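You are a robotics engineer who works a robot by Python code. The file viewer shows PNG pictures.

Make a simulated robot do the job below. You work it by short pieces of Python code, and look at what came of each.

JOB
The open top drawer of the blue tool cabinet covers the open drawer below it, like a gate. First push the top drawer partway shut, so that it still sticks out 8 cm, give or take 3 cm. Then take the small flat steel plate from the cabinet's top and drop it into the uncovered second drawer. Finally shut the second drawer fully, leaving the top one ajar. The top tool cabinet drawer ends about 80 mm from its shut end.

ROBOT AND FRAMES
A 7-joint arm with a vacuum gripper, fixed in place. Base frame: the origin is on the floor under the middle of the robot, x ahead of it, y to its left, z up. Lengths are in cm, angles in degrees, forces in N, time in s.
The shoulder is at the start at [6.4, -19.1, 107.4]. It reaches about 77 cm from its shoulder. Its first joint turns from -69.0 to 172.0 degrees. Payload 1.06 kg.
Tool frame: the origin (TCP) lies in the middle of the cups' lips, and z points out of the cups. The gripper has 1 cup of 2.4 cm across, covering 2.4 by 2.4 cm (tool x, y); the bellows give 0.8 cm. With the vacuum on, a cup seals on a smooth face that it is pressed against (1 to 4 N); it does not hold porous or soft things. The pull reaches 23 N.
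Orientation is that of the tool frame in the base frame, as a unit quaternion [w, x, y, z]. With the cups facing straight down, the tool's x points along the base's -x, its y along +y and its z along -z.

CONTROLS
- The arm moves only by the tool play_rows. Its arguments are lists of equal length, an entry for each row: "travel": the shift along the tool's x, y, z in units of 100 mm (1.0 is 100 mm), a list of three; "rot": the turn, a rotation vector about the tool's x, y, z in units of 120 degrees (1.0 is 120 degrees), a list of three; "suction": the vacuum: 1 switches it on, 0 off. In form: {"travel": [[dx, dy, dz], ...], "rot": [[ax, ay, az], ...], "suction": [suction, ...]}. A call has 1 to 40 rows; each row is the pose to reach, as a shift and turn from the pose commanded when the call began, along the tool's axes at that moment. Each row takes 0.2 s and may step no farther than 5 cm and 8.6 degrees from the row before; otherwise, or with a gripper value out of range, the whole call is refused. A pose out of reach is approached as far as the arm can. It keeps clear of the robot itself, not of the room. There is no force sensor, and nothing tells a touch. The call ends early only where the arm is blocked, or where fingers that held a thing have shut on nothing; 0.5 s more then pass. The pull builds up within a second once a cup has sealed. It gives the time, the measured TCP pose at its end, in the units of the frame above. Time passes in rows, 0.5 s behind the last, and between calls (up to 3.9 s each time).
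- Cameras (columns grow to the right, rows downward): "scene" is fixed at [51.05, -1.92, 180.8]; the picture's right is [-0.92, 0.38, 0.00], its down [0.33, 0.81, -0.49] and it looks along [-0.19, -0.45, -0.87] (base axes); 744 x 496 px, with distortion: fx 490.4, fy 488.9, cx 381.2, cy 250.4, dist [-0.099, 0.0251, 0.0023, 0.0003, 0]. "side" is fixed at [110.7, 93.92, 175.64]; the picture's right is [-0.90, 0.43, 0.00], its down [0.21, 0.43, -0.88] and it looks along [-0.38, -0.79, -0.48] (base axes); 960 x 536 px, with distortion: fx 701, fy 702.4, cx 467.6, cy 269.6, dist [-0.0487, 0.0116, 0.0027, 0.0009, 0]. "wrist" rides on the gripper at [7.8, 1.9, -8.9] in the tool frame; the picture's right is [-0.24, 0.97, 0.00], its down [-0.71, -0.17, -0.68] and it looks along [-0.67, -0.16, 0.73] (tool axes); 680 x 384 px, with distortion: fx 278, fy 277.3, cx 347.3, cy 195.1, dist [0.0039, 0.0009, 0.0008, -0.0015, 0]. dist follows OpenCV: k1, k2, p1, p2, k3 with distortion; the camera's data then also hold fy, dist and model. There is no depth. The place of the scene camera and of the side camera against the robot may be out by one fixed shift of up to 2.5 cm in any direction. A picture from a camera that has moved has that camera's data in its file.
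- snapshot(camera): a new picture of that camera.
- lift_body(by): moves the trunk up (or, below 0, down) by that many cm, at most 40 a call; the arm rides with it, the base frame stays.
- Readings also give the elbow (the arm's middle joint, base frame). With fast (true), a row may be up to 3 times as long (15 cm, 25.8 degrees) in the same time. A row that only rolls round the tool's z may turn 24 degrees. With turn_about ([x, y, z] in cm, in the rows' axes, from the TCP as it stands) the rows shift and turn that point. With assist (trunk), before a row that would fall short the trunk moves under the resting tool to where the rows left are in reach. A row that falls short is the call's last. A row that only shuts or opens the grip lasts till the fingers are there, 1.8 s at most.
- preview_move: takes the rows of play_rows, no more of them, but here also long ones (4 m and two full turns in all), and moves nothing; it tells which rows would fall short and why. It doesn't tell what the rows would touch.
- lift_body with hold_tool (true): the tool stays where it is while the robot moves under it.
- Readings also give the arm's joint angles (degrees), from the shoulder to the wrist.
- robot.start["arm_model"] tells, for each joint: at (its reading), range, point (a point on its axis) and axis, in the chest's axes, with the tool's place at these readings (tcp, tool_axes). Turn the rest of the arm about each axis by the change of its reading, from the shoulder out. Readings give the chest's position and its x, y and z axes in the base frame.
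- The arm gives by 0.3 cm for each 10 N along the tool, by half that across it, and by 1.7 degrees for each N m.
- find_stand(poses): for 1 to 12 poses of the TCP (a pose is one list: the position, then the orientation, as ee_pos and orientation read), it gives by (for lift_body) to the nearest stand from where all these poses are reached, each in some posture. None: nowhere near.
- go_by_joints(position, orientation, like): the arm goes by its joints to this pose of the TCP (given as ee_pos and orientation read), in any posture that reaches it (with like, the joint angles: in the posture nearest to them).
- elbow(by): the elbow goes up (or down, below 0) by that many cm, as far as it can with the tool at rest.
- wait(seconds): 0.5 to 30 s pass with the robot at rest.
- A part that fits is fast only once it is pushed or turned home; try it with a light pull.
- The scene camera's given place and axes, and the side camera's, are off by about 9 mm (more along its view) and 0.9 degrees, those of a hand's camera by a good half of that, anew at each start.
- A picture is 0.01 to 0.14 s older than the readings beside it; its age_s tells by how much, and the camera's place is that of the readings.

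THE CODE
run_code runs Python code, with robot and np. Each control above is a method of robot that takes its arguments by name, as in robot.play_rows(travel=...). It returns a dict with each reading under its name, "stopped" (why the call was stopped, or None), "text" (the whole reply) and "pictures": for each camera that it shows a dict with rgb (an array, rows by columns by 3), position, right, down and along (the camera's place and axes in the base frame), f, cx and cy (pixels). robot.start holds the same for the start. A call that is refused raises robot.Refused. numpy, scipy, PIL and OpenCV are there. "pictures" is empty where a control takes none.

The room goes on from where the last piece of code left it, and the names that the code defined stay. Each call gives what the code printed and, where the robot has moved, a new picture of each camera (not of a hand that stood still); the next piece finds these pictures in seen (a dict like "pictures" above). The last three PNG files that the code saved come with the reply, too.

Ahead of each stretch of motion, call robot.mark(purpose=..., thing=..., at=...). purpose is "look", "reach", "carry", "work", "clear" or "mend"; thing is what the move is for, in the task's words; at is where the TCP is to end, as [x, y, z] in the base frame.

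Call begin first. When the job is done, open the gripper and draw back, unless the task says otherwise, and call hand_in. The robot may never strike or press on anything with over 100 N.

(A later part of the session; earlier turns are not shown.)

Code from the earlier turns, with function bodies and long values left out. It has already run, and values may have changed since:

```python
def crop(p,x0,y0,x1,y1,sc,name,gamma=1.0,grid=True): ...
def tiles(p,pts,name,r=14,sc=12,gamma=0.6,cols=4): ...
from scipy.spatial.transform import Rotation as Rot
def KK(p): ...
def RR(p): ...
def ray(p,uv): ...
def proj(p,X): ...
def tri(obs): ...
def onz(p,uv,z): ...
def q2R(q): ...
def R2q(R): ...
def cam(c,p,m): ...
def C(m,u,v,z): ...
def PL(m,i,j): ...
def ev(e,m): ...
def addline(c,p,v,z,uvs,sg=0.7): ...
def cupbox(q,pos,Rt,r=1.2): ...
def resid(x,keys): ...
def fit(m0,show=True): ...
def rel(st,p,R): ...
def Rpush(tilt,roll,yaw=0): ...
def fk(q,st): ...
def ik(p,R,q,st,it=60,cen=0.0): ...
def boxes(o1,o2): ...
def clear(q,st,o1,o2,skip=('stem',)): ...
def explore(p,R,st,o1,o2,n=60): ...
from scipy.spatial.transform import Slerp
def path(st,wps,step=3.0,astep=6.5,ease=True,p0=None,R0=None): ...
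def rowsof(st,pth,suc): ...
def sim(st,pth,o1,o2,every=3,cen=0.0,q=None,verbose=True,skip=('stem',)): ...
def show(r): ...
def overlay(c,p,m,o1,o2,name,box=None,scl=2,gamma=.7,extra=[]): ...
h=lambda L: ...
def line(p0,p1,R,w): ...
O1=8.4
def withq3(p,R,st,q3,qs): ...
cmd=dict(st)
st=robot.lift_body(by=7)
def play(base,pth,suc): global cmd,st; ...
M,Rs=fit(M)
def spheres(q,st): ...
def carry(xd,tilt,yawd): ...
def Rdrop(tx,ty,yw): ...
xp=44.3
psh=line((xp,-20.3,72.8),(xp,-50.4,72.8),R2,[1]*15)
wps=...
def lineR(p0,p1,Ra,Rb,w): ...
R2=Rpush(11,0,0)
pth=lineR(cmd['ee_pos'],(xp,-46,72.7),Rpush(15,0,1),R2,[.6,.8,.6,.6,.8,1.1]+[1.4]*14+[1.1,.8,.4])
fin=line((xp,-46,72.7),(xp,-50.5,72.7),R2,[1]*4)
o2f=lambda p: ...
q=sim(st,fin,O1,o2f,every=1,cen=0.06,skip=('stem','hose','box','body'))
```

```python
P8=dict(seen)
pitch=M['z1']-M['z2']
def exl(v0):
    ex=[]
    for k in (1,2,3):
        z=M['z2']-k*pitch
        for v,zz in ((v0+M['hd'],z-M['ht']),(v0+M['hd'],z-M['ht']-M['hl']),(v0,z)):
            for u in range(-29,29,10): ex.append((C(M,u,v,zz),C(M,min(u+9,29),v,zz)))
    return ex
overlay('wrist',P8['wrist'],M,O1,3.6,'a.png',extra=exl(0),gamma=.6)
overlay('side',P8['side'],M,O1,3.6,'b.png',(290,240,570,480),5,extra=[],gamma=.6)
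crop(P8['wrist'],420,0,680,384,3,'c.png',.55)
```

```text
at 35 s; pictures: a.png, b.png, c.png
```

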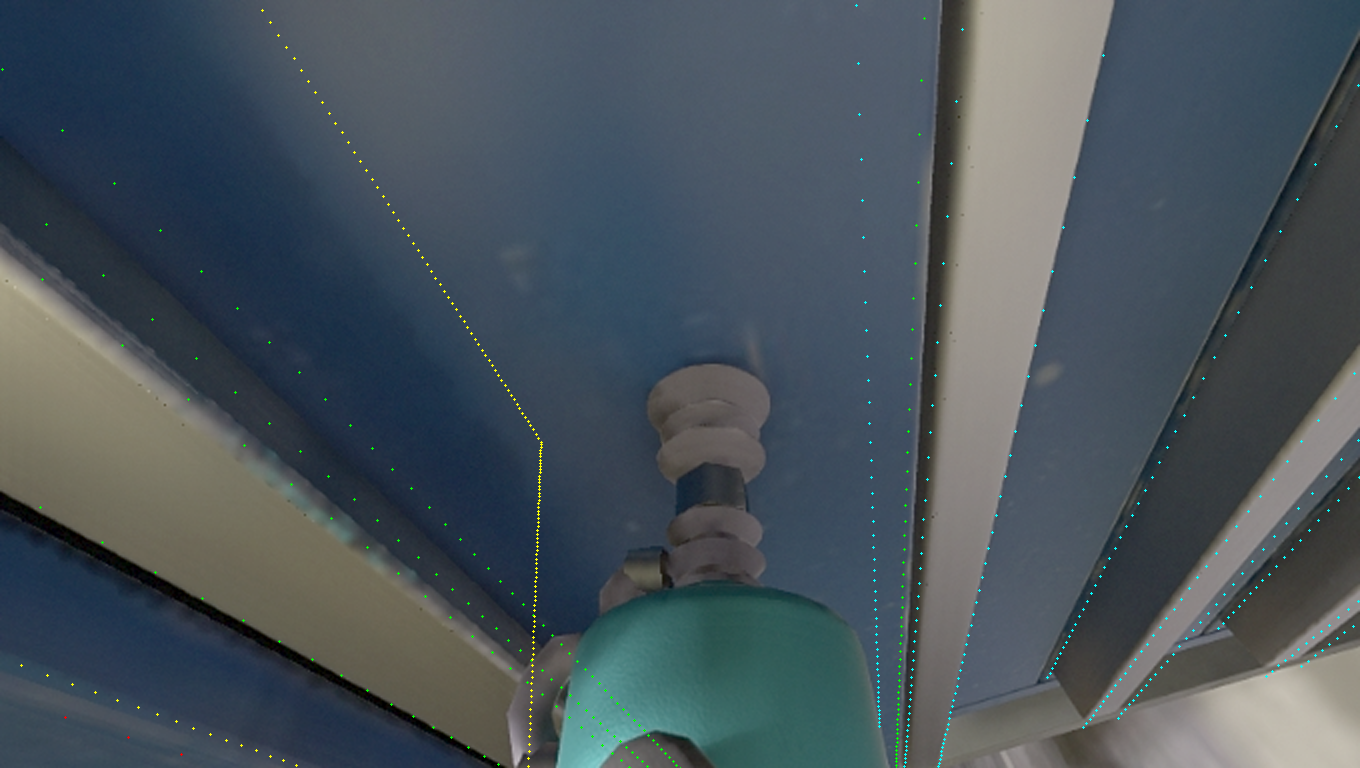

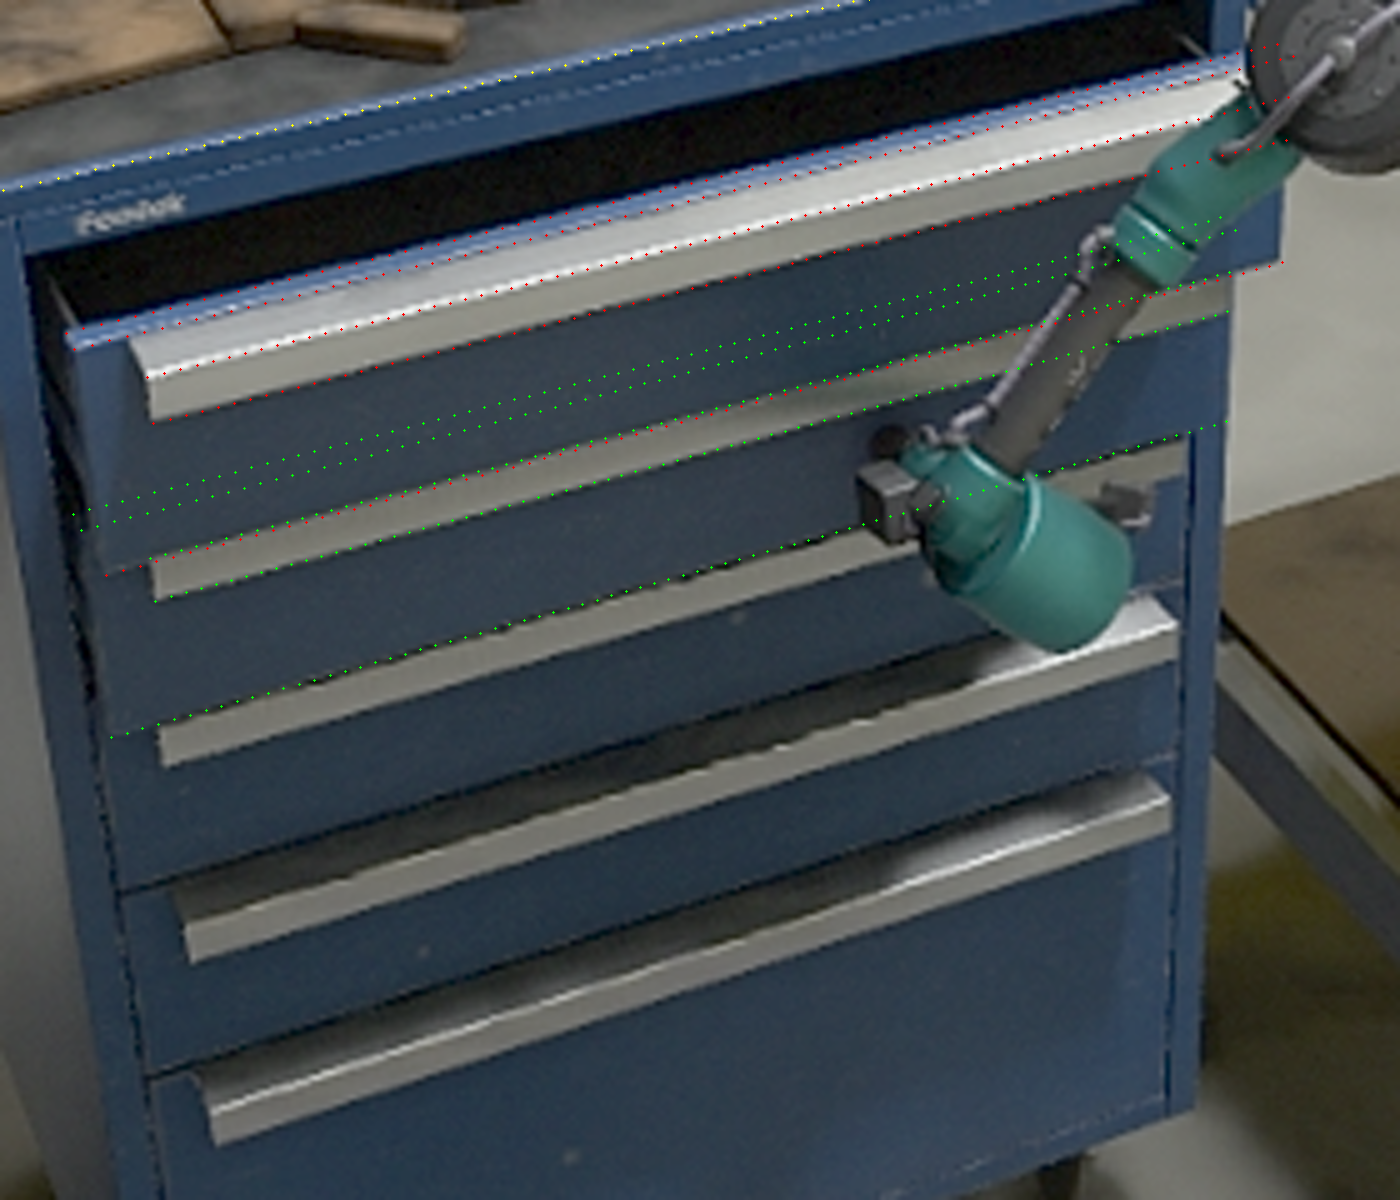

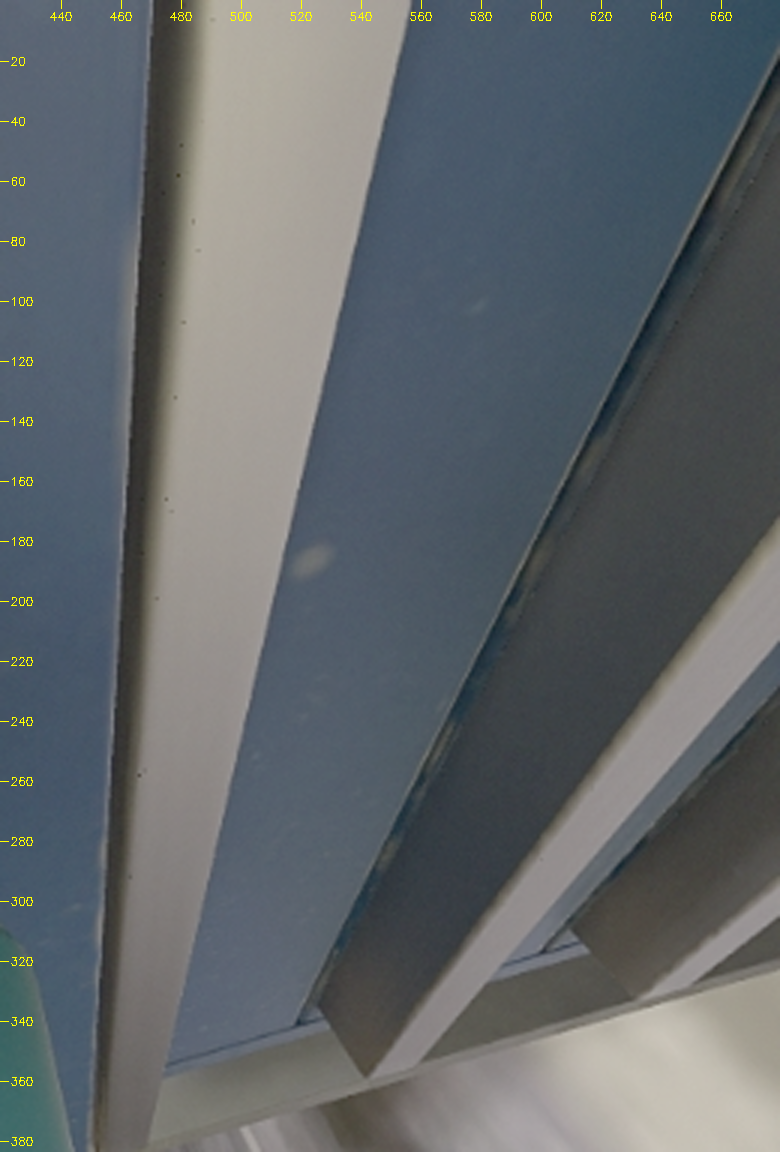

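```python
fin=line((xp,-46,72.7),(xp,-50.4,72.7),R2,[.5,.9,.9,.7,.5,.4,.3,.2])
robot.mark(purpose='work',thing='second drawer of the blue tool cabinet',at=[xp,-50.4,72.7])
play(cmd,fin,0)
```

```text
None time_s: 37.3
ee_pos: [44.37, -49.65, 72.54]
orientation: [0.001, 0.0, 0.772, -0.636]
joint angles: [77.6, 21.5, -128.9, 21.4, -136.3, 77.9, -136.1]
elbow: [27.84, -28.03, 98.3]
joints allow a turn about the tool's z of: [310.0, -30.0]
trunk travel left (down, up): [-43.9, 5.4]
chest position: [2.26, -0.08, 115.75]
chest axes: [[0.9438, -0.0001, -0.3304], [0.0, 1.0, -0.0005], [0.3304, 0.0005, 0.9438]]
at 37 s; pictures: scene, wrist, side
```

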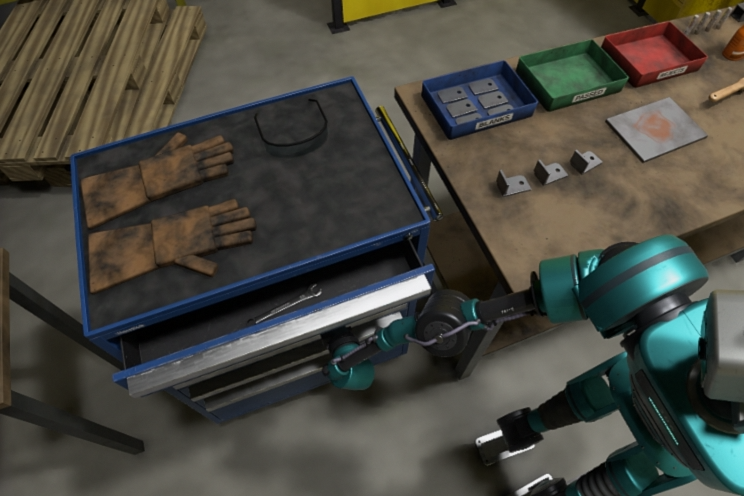

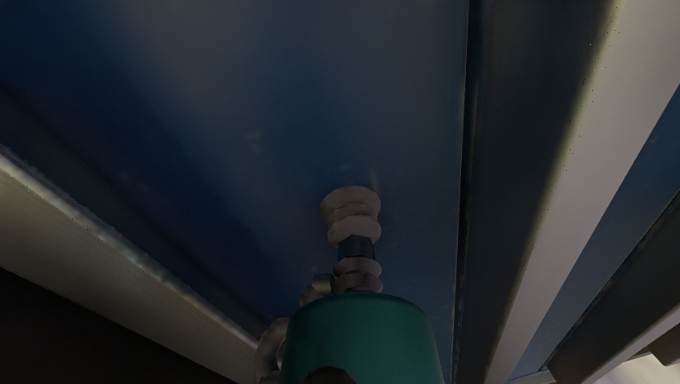

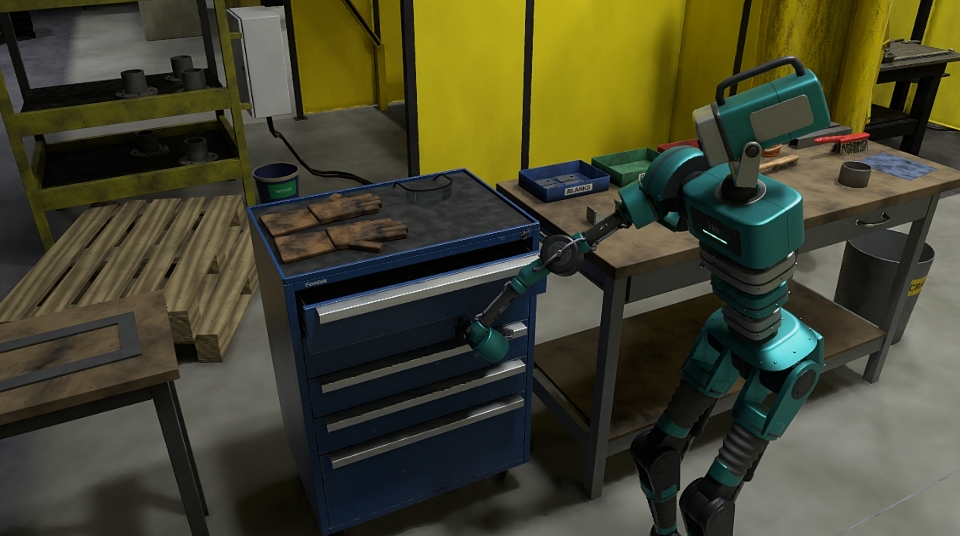

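```python
P9=dict(seen)
overlay('wrist',P9['wrist'],M,O1,0,'a.png',extra=exl(0),gamma=.5)
crop(P9['side'],290,280,380,440,7,'b.png',.5)
crop(P9['wrist'],420,200,520,384,6,'c.png',.45)
```

```text
at 37 s; pictures: a.png, b.png, c.png
```

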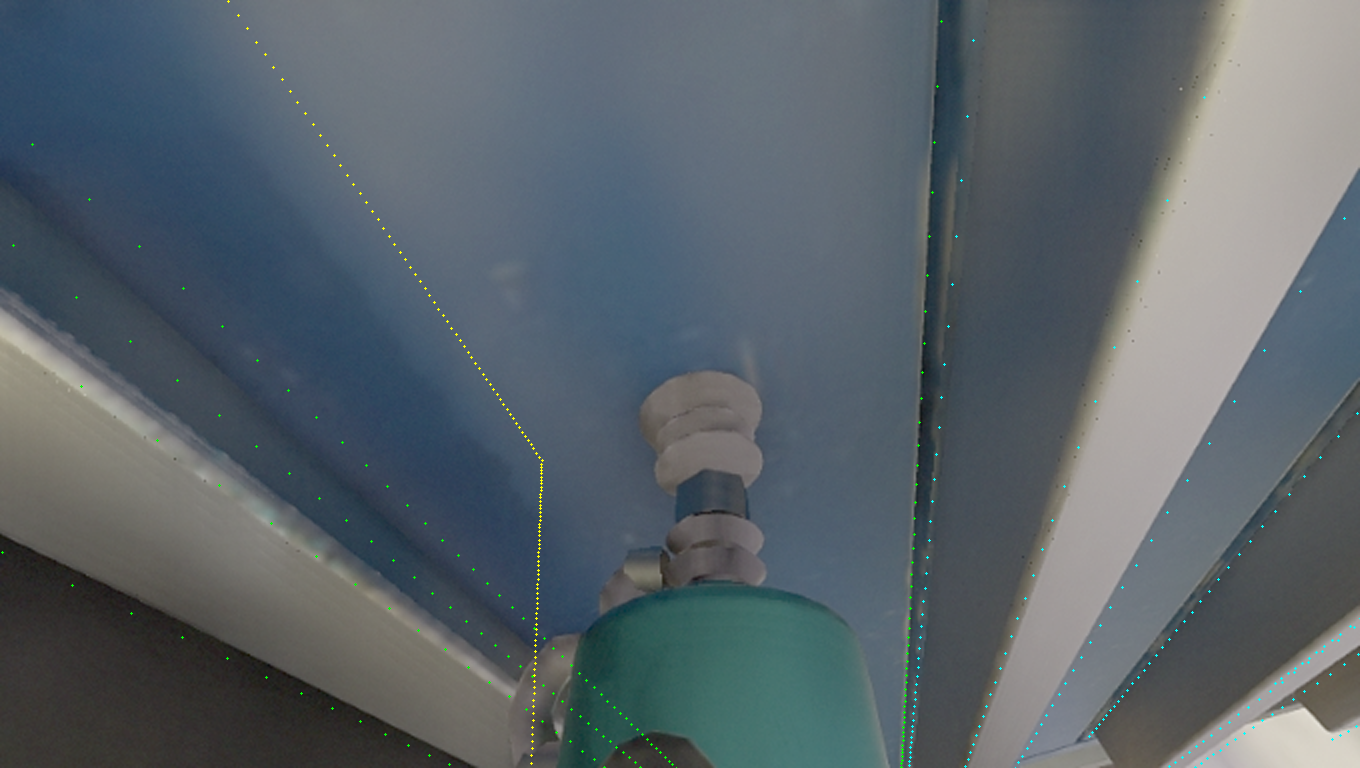

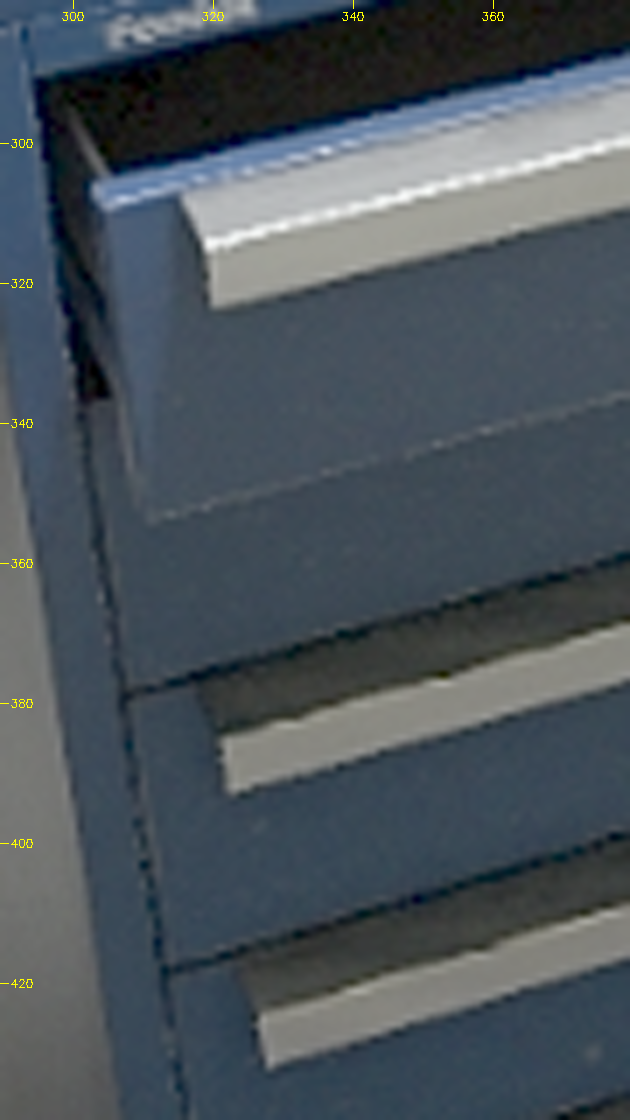

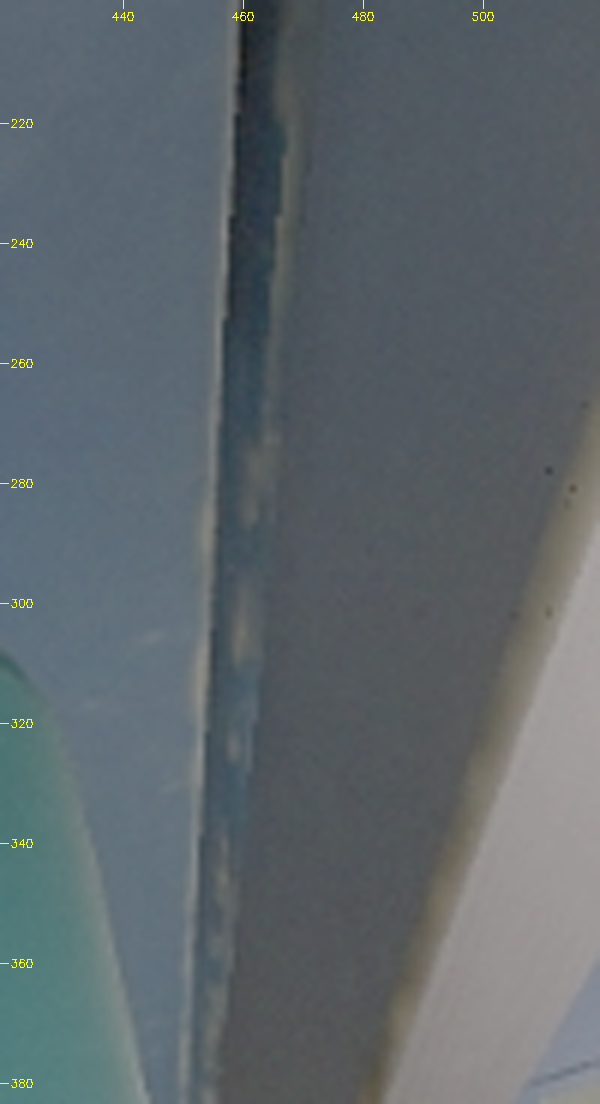

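```python
pth=path(cmd,[((xp,-42,72.8),R2),((43.5,-28,75),Rpush(15,0,0))],step=3)
print(robot.preview_move(**rowsof(cmd,pth,0))['text'])
robot.mark(purpose='clear',thing='second drawer of the blue tool cabinet',at=[43.5,-28,75])
play(cmd,pth,0)
PF={c:robot.snapshot(camera=c)['pictures'][c] for c in ('scene','side','wrist')}
overlay('wrist',PF['wrist'],M,O1,0,'a.png',extra=exl(0),gamma=.6)
crop(PF['side'],280,220,570,480,4,'b.png',.55)
overlay('scene',PF['scene'],M,O1,0,'c.png',(70,200,470,440),3)
```

```text
every row is in reach
None time_s: 39.7
ee_pos: [43.42, -27.82, 74.9]
orientation: [0.001, 0.0, 0.793, -0.609]
joint angles: [86.9, 9.6, -127.4, 47.3, -128.2, 105.3, -123.9]
elbow: [31.07, -22.0, 101.95]
joints allow a turn about the tool's z of: [300.0, -50.0]
trunk travel left (down, up): [-43.9, 5.4]
chest position: [2.24, -0.14, 115.75]
chest axes: [[0.944, 0.0, -0.3301], [0.0, 1.0, 0.0], [0.3301, 0.0, 0.944]]
at 40 s; pictures: scene, wrist, side, a.png, b.png, c.png
```

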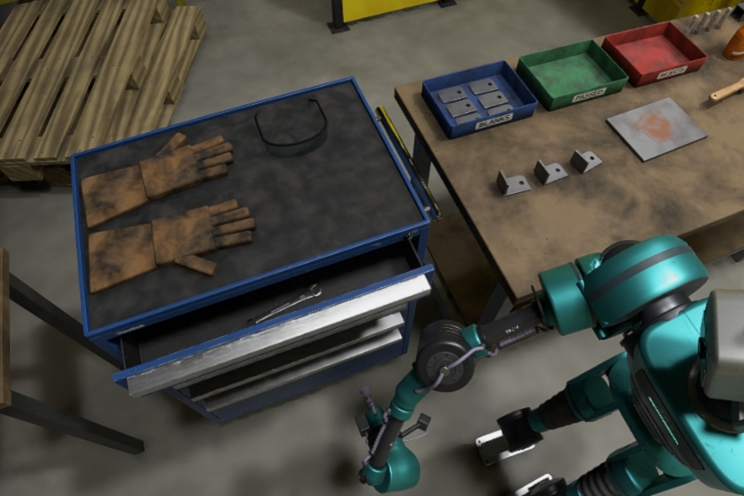

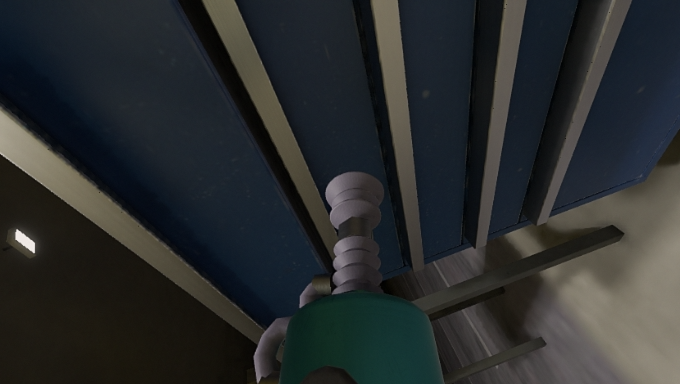

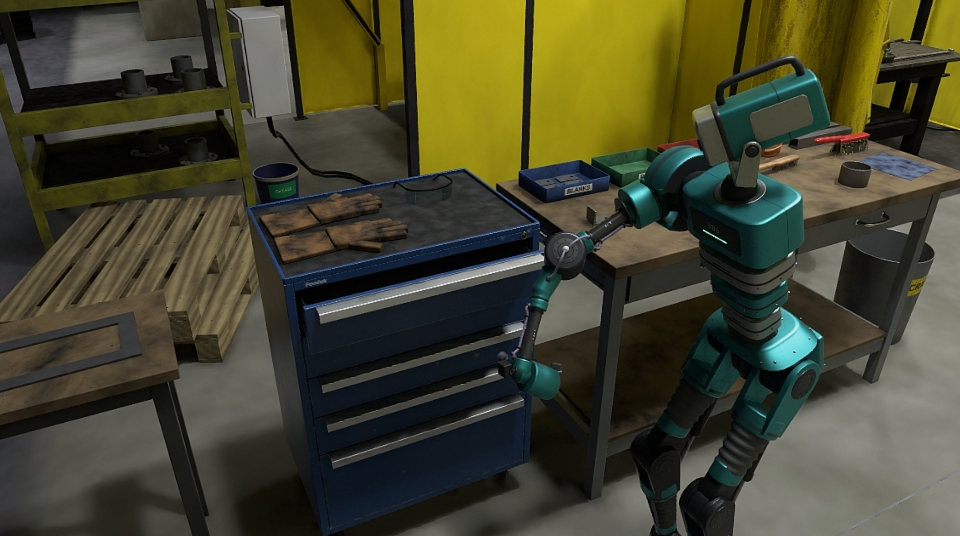

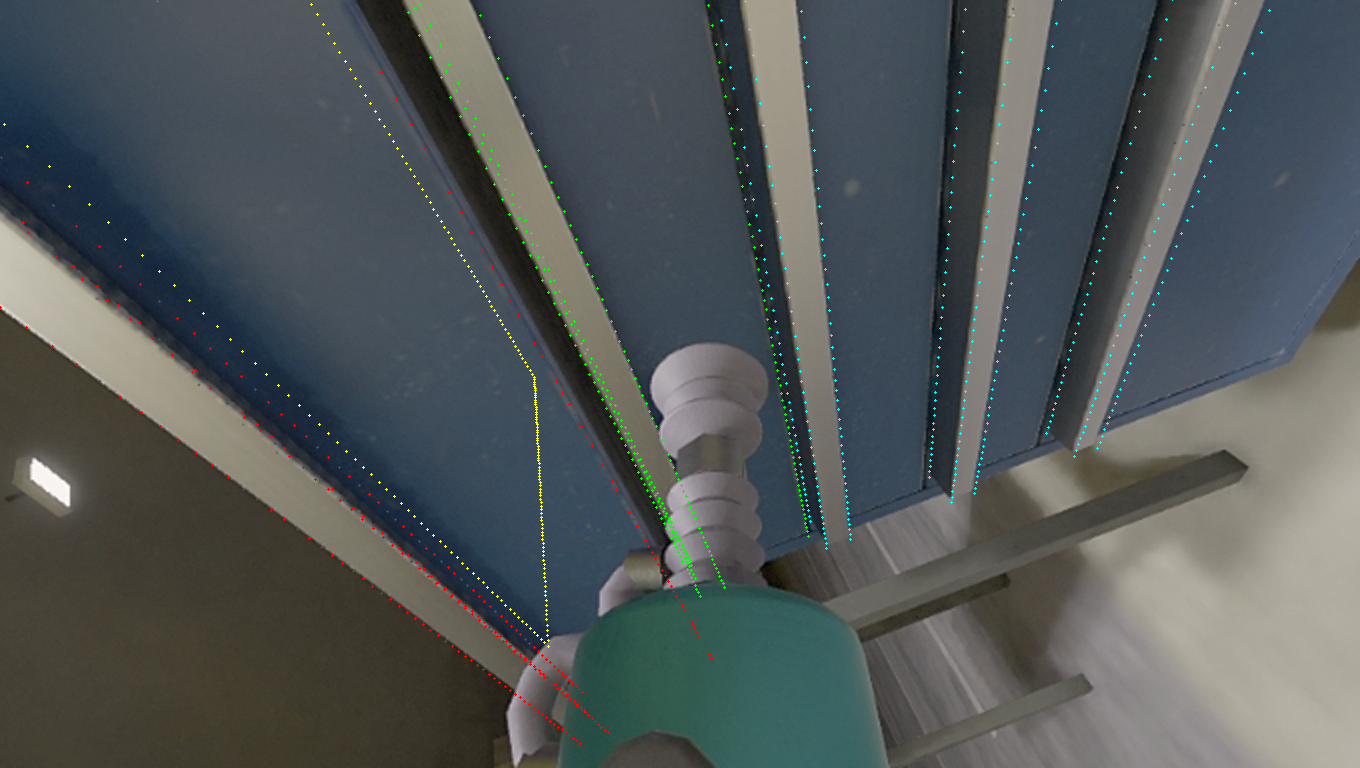

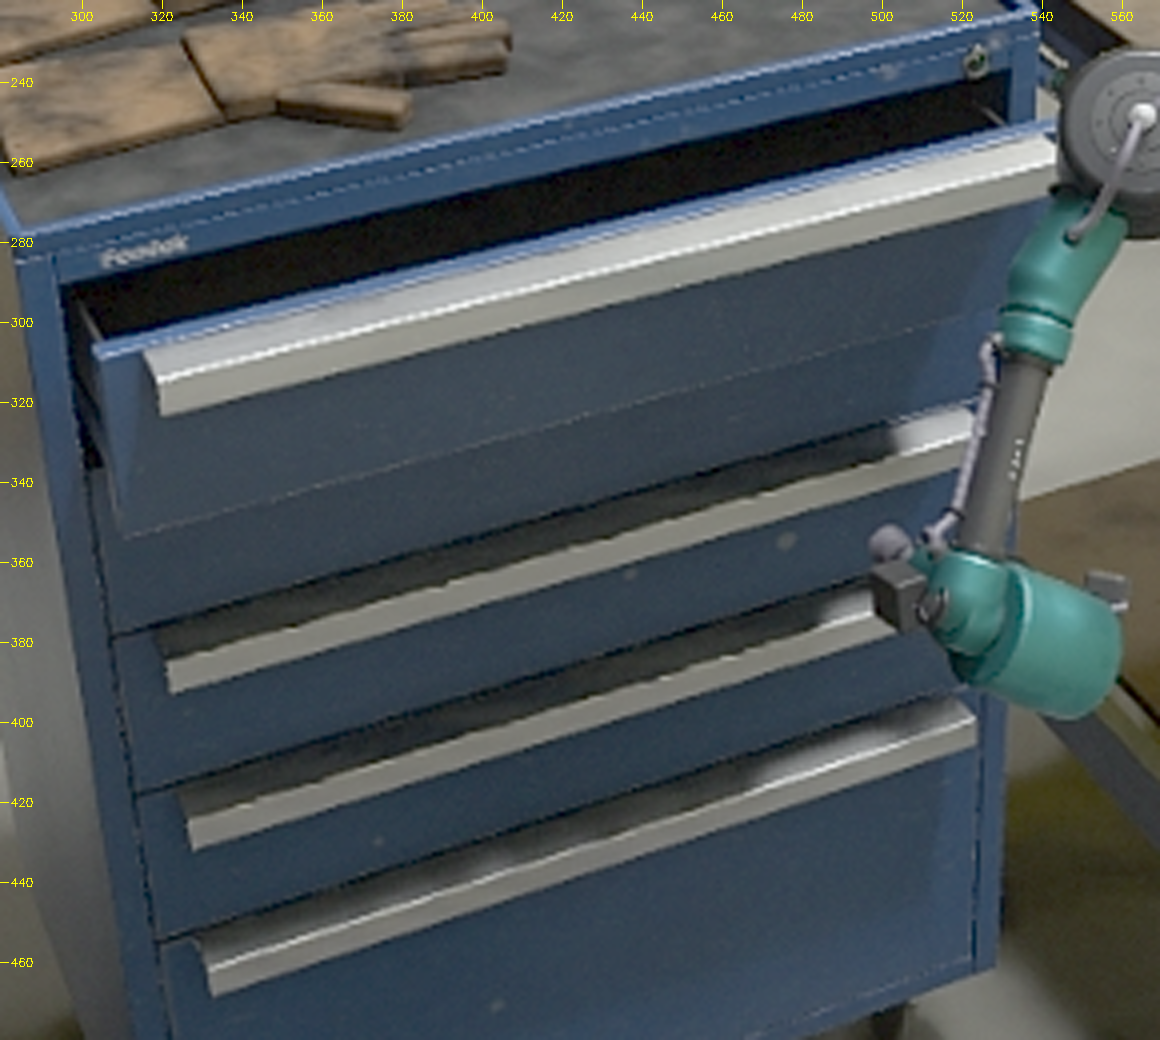

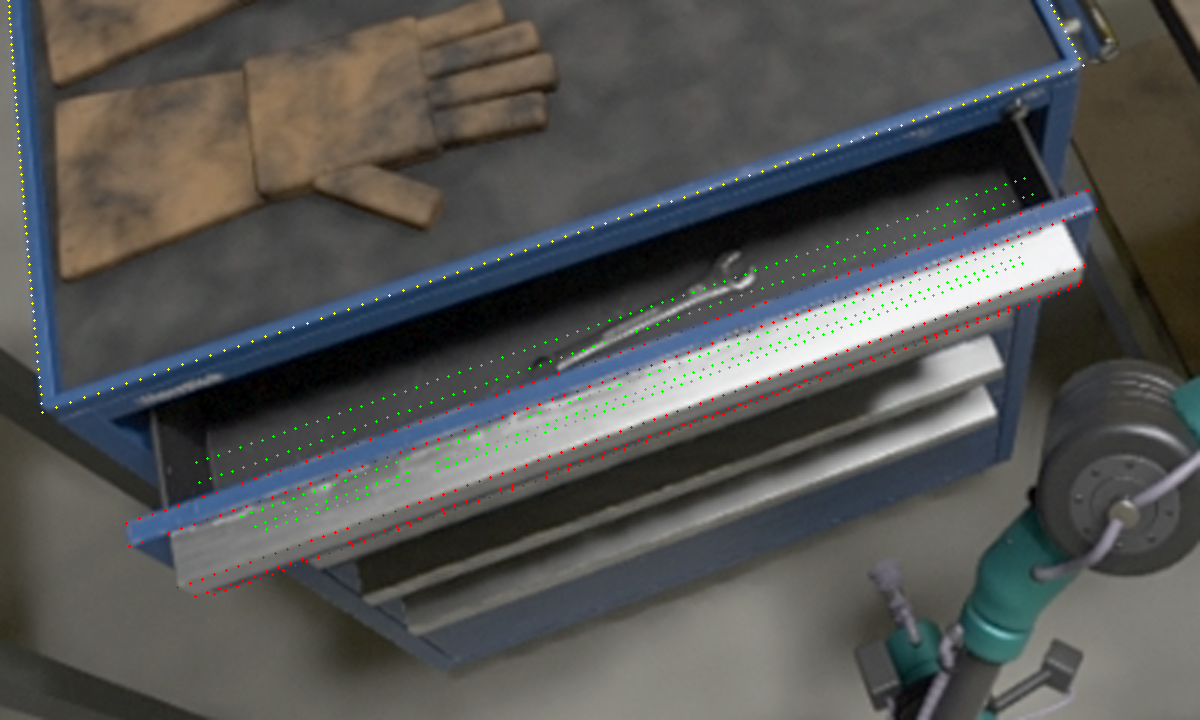

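Request:
hand_in()

```text
Handed in.
```

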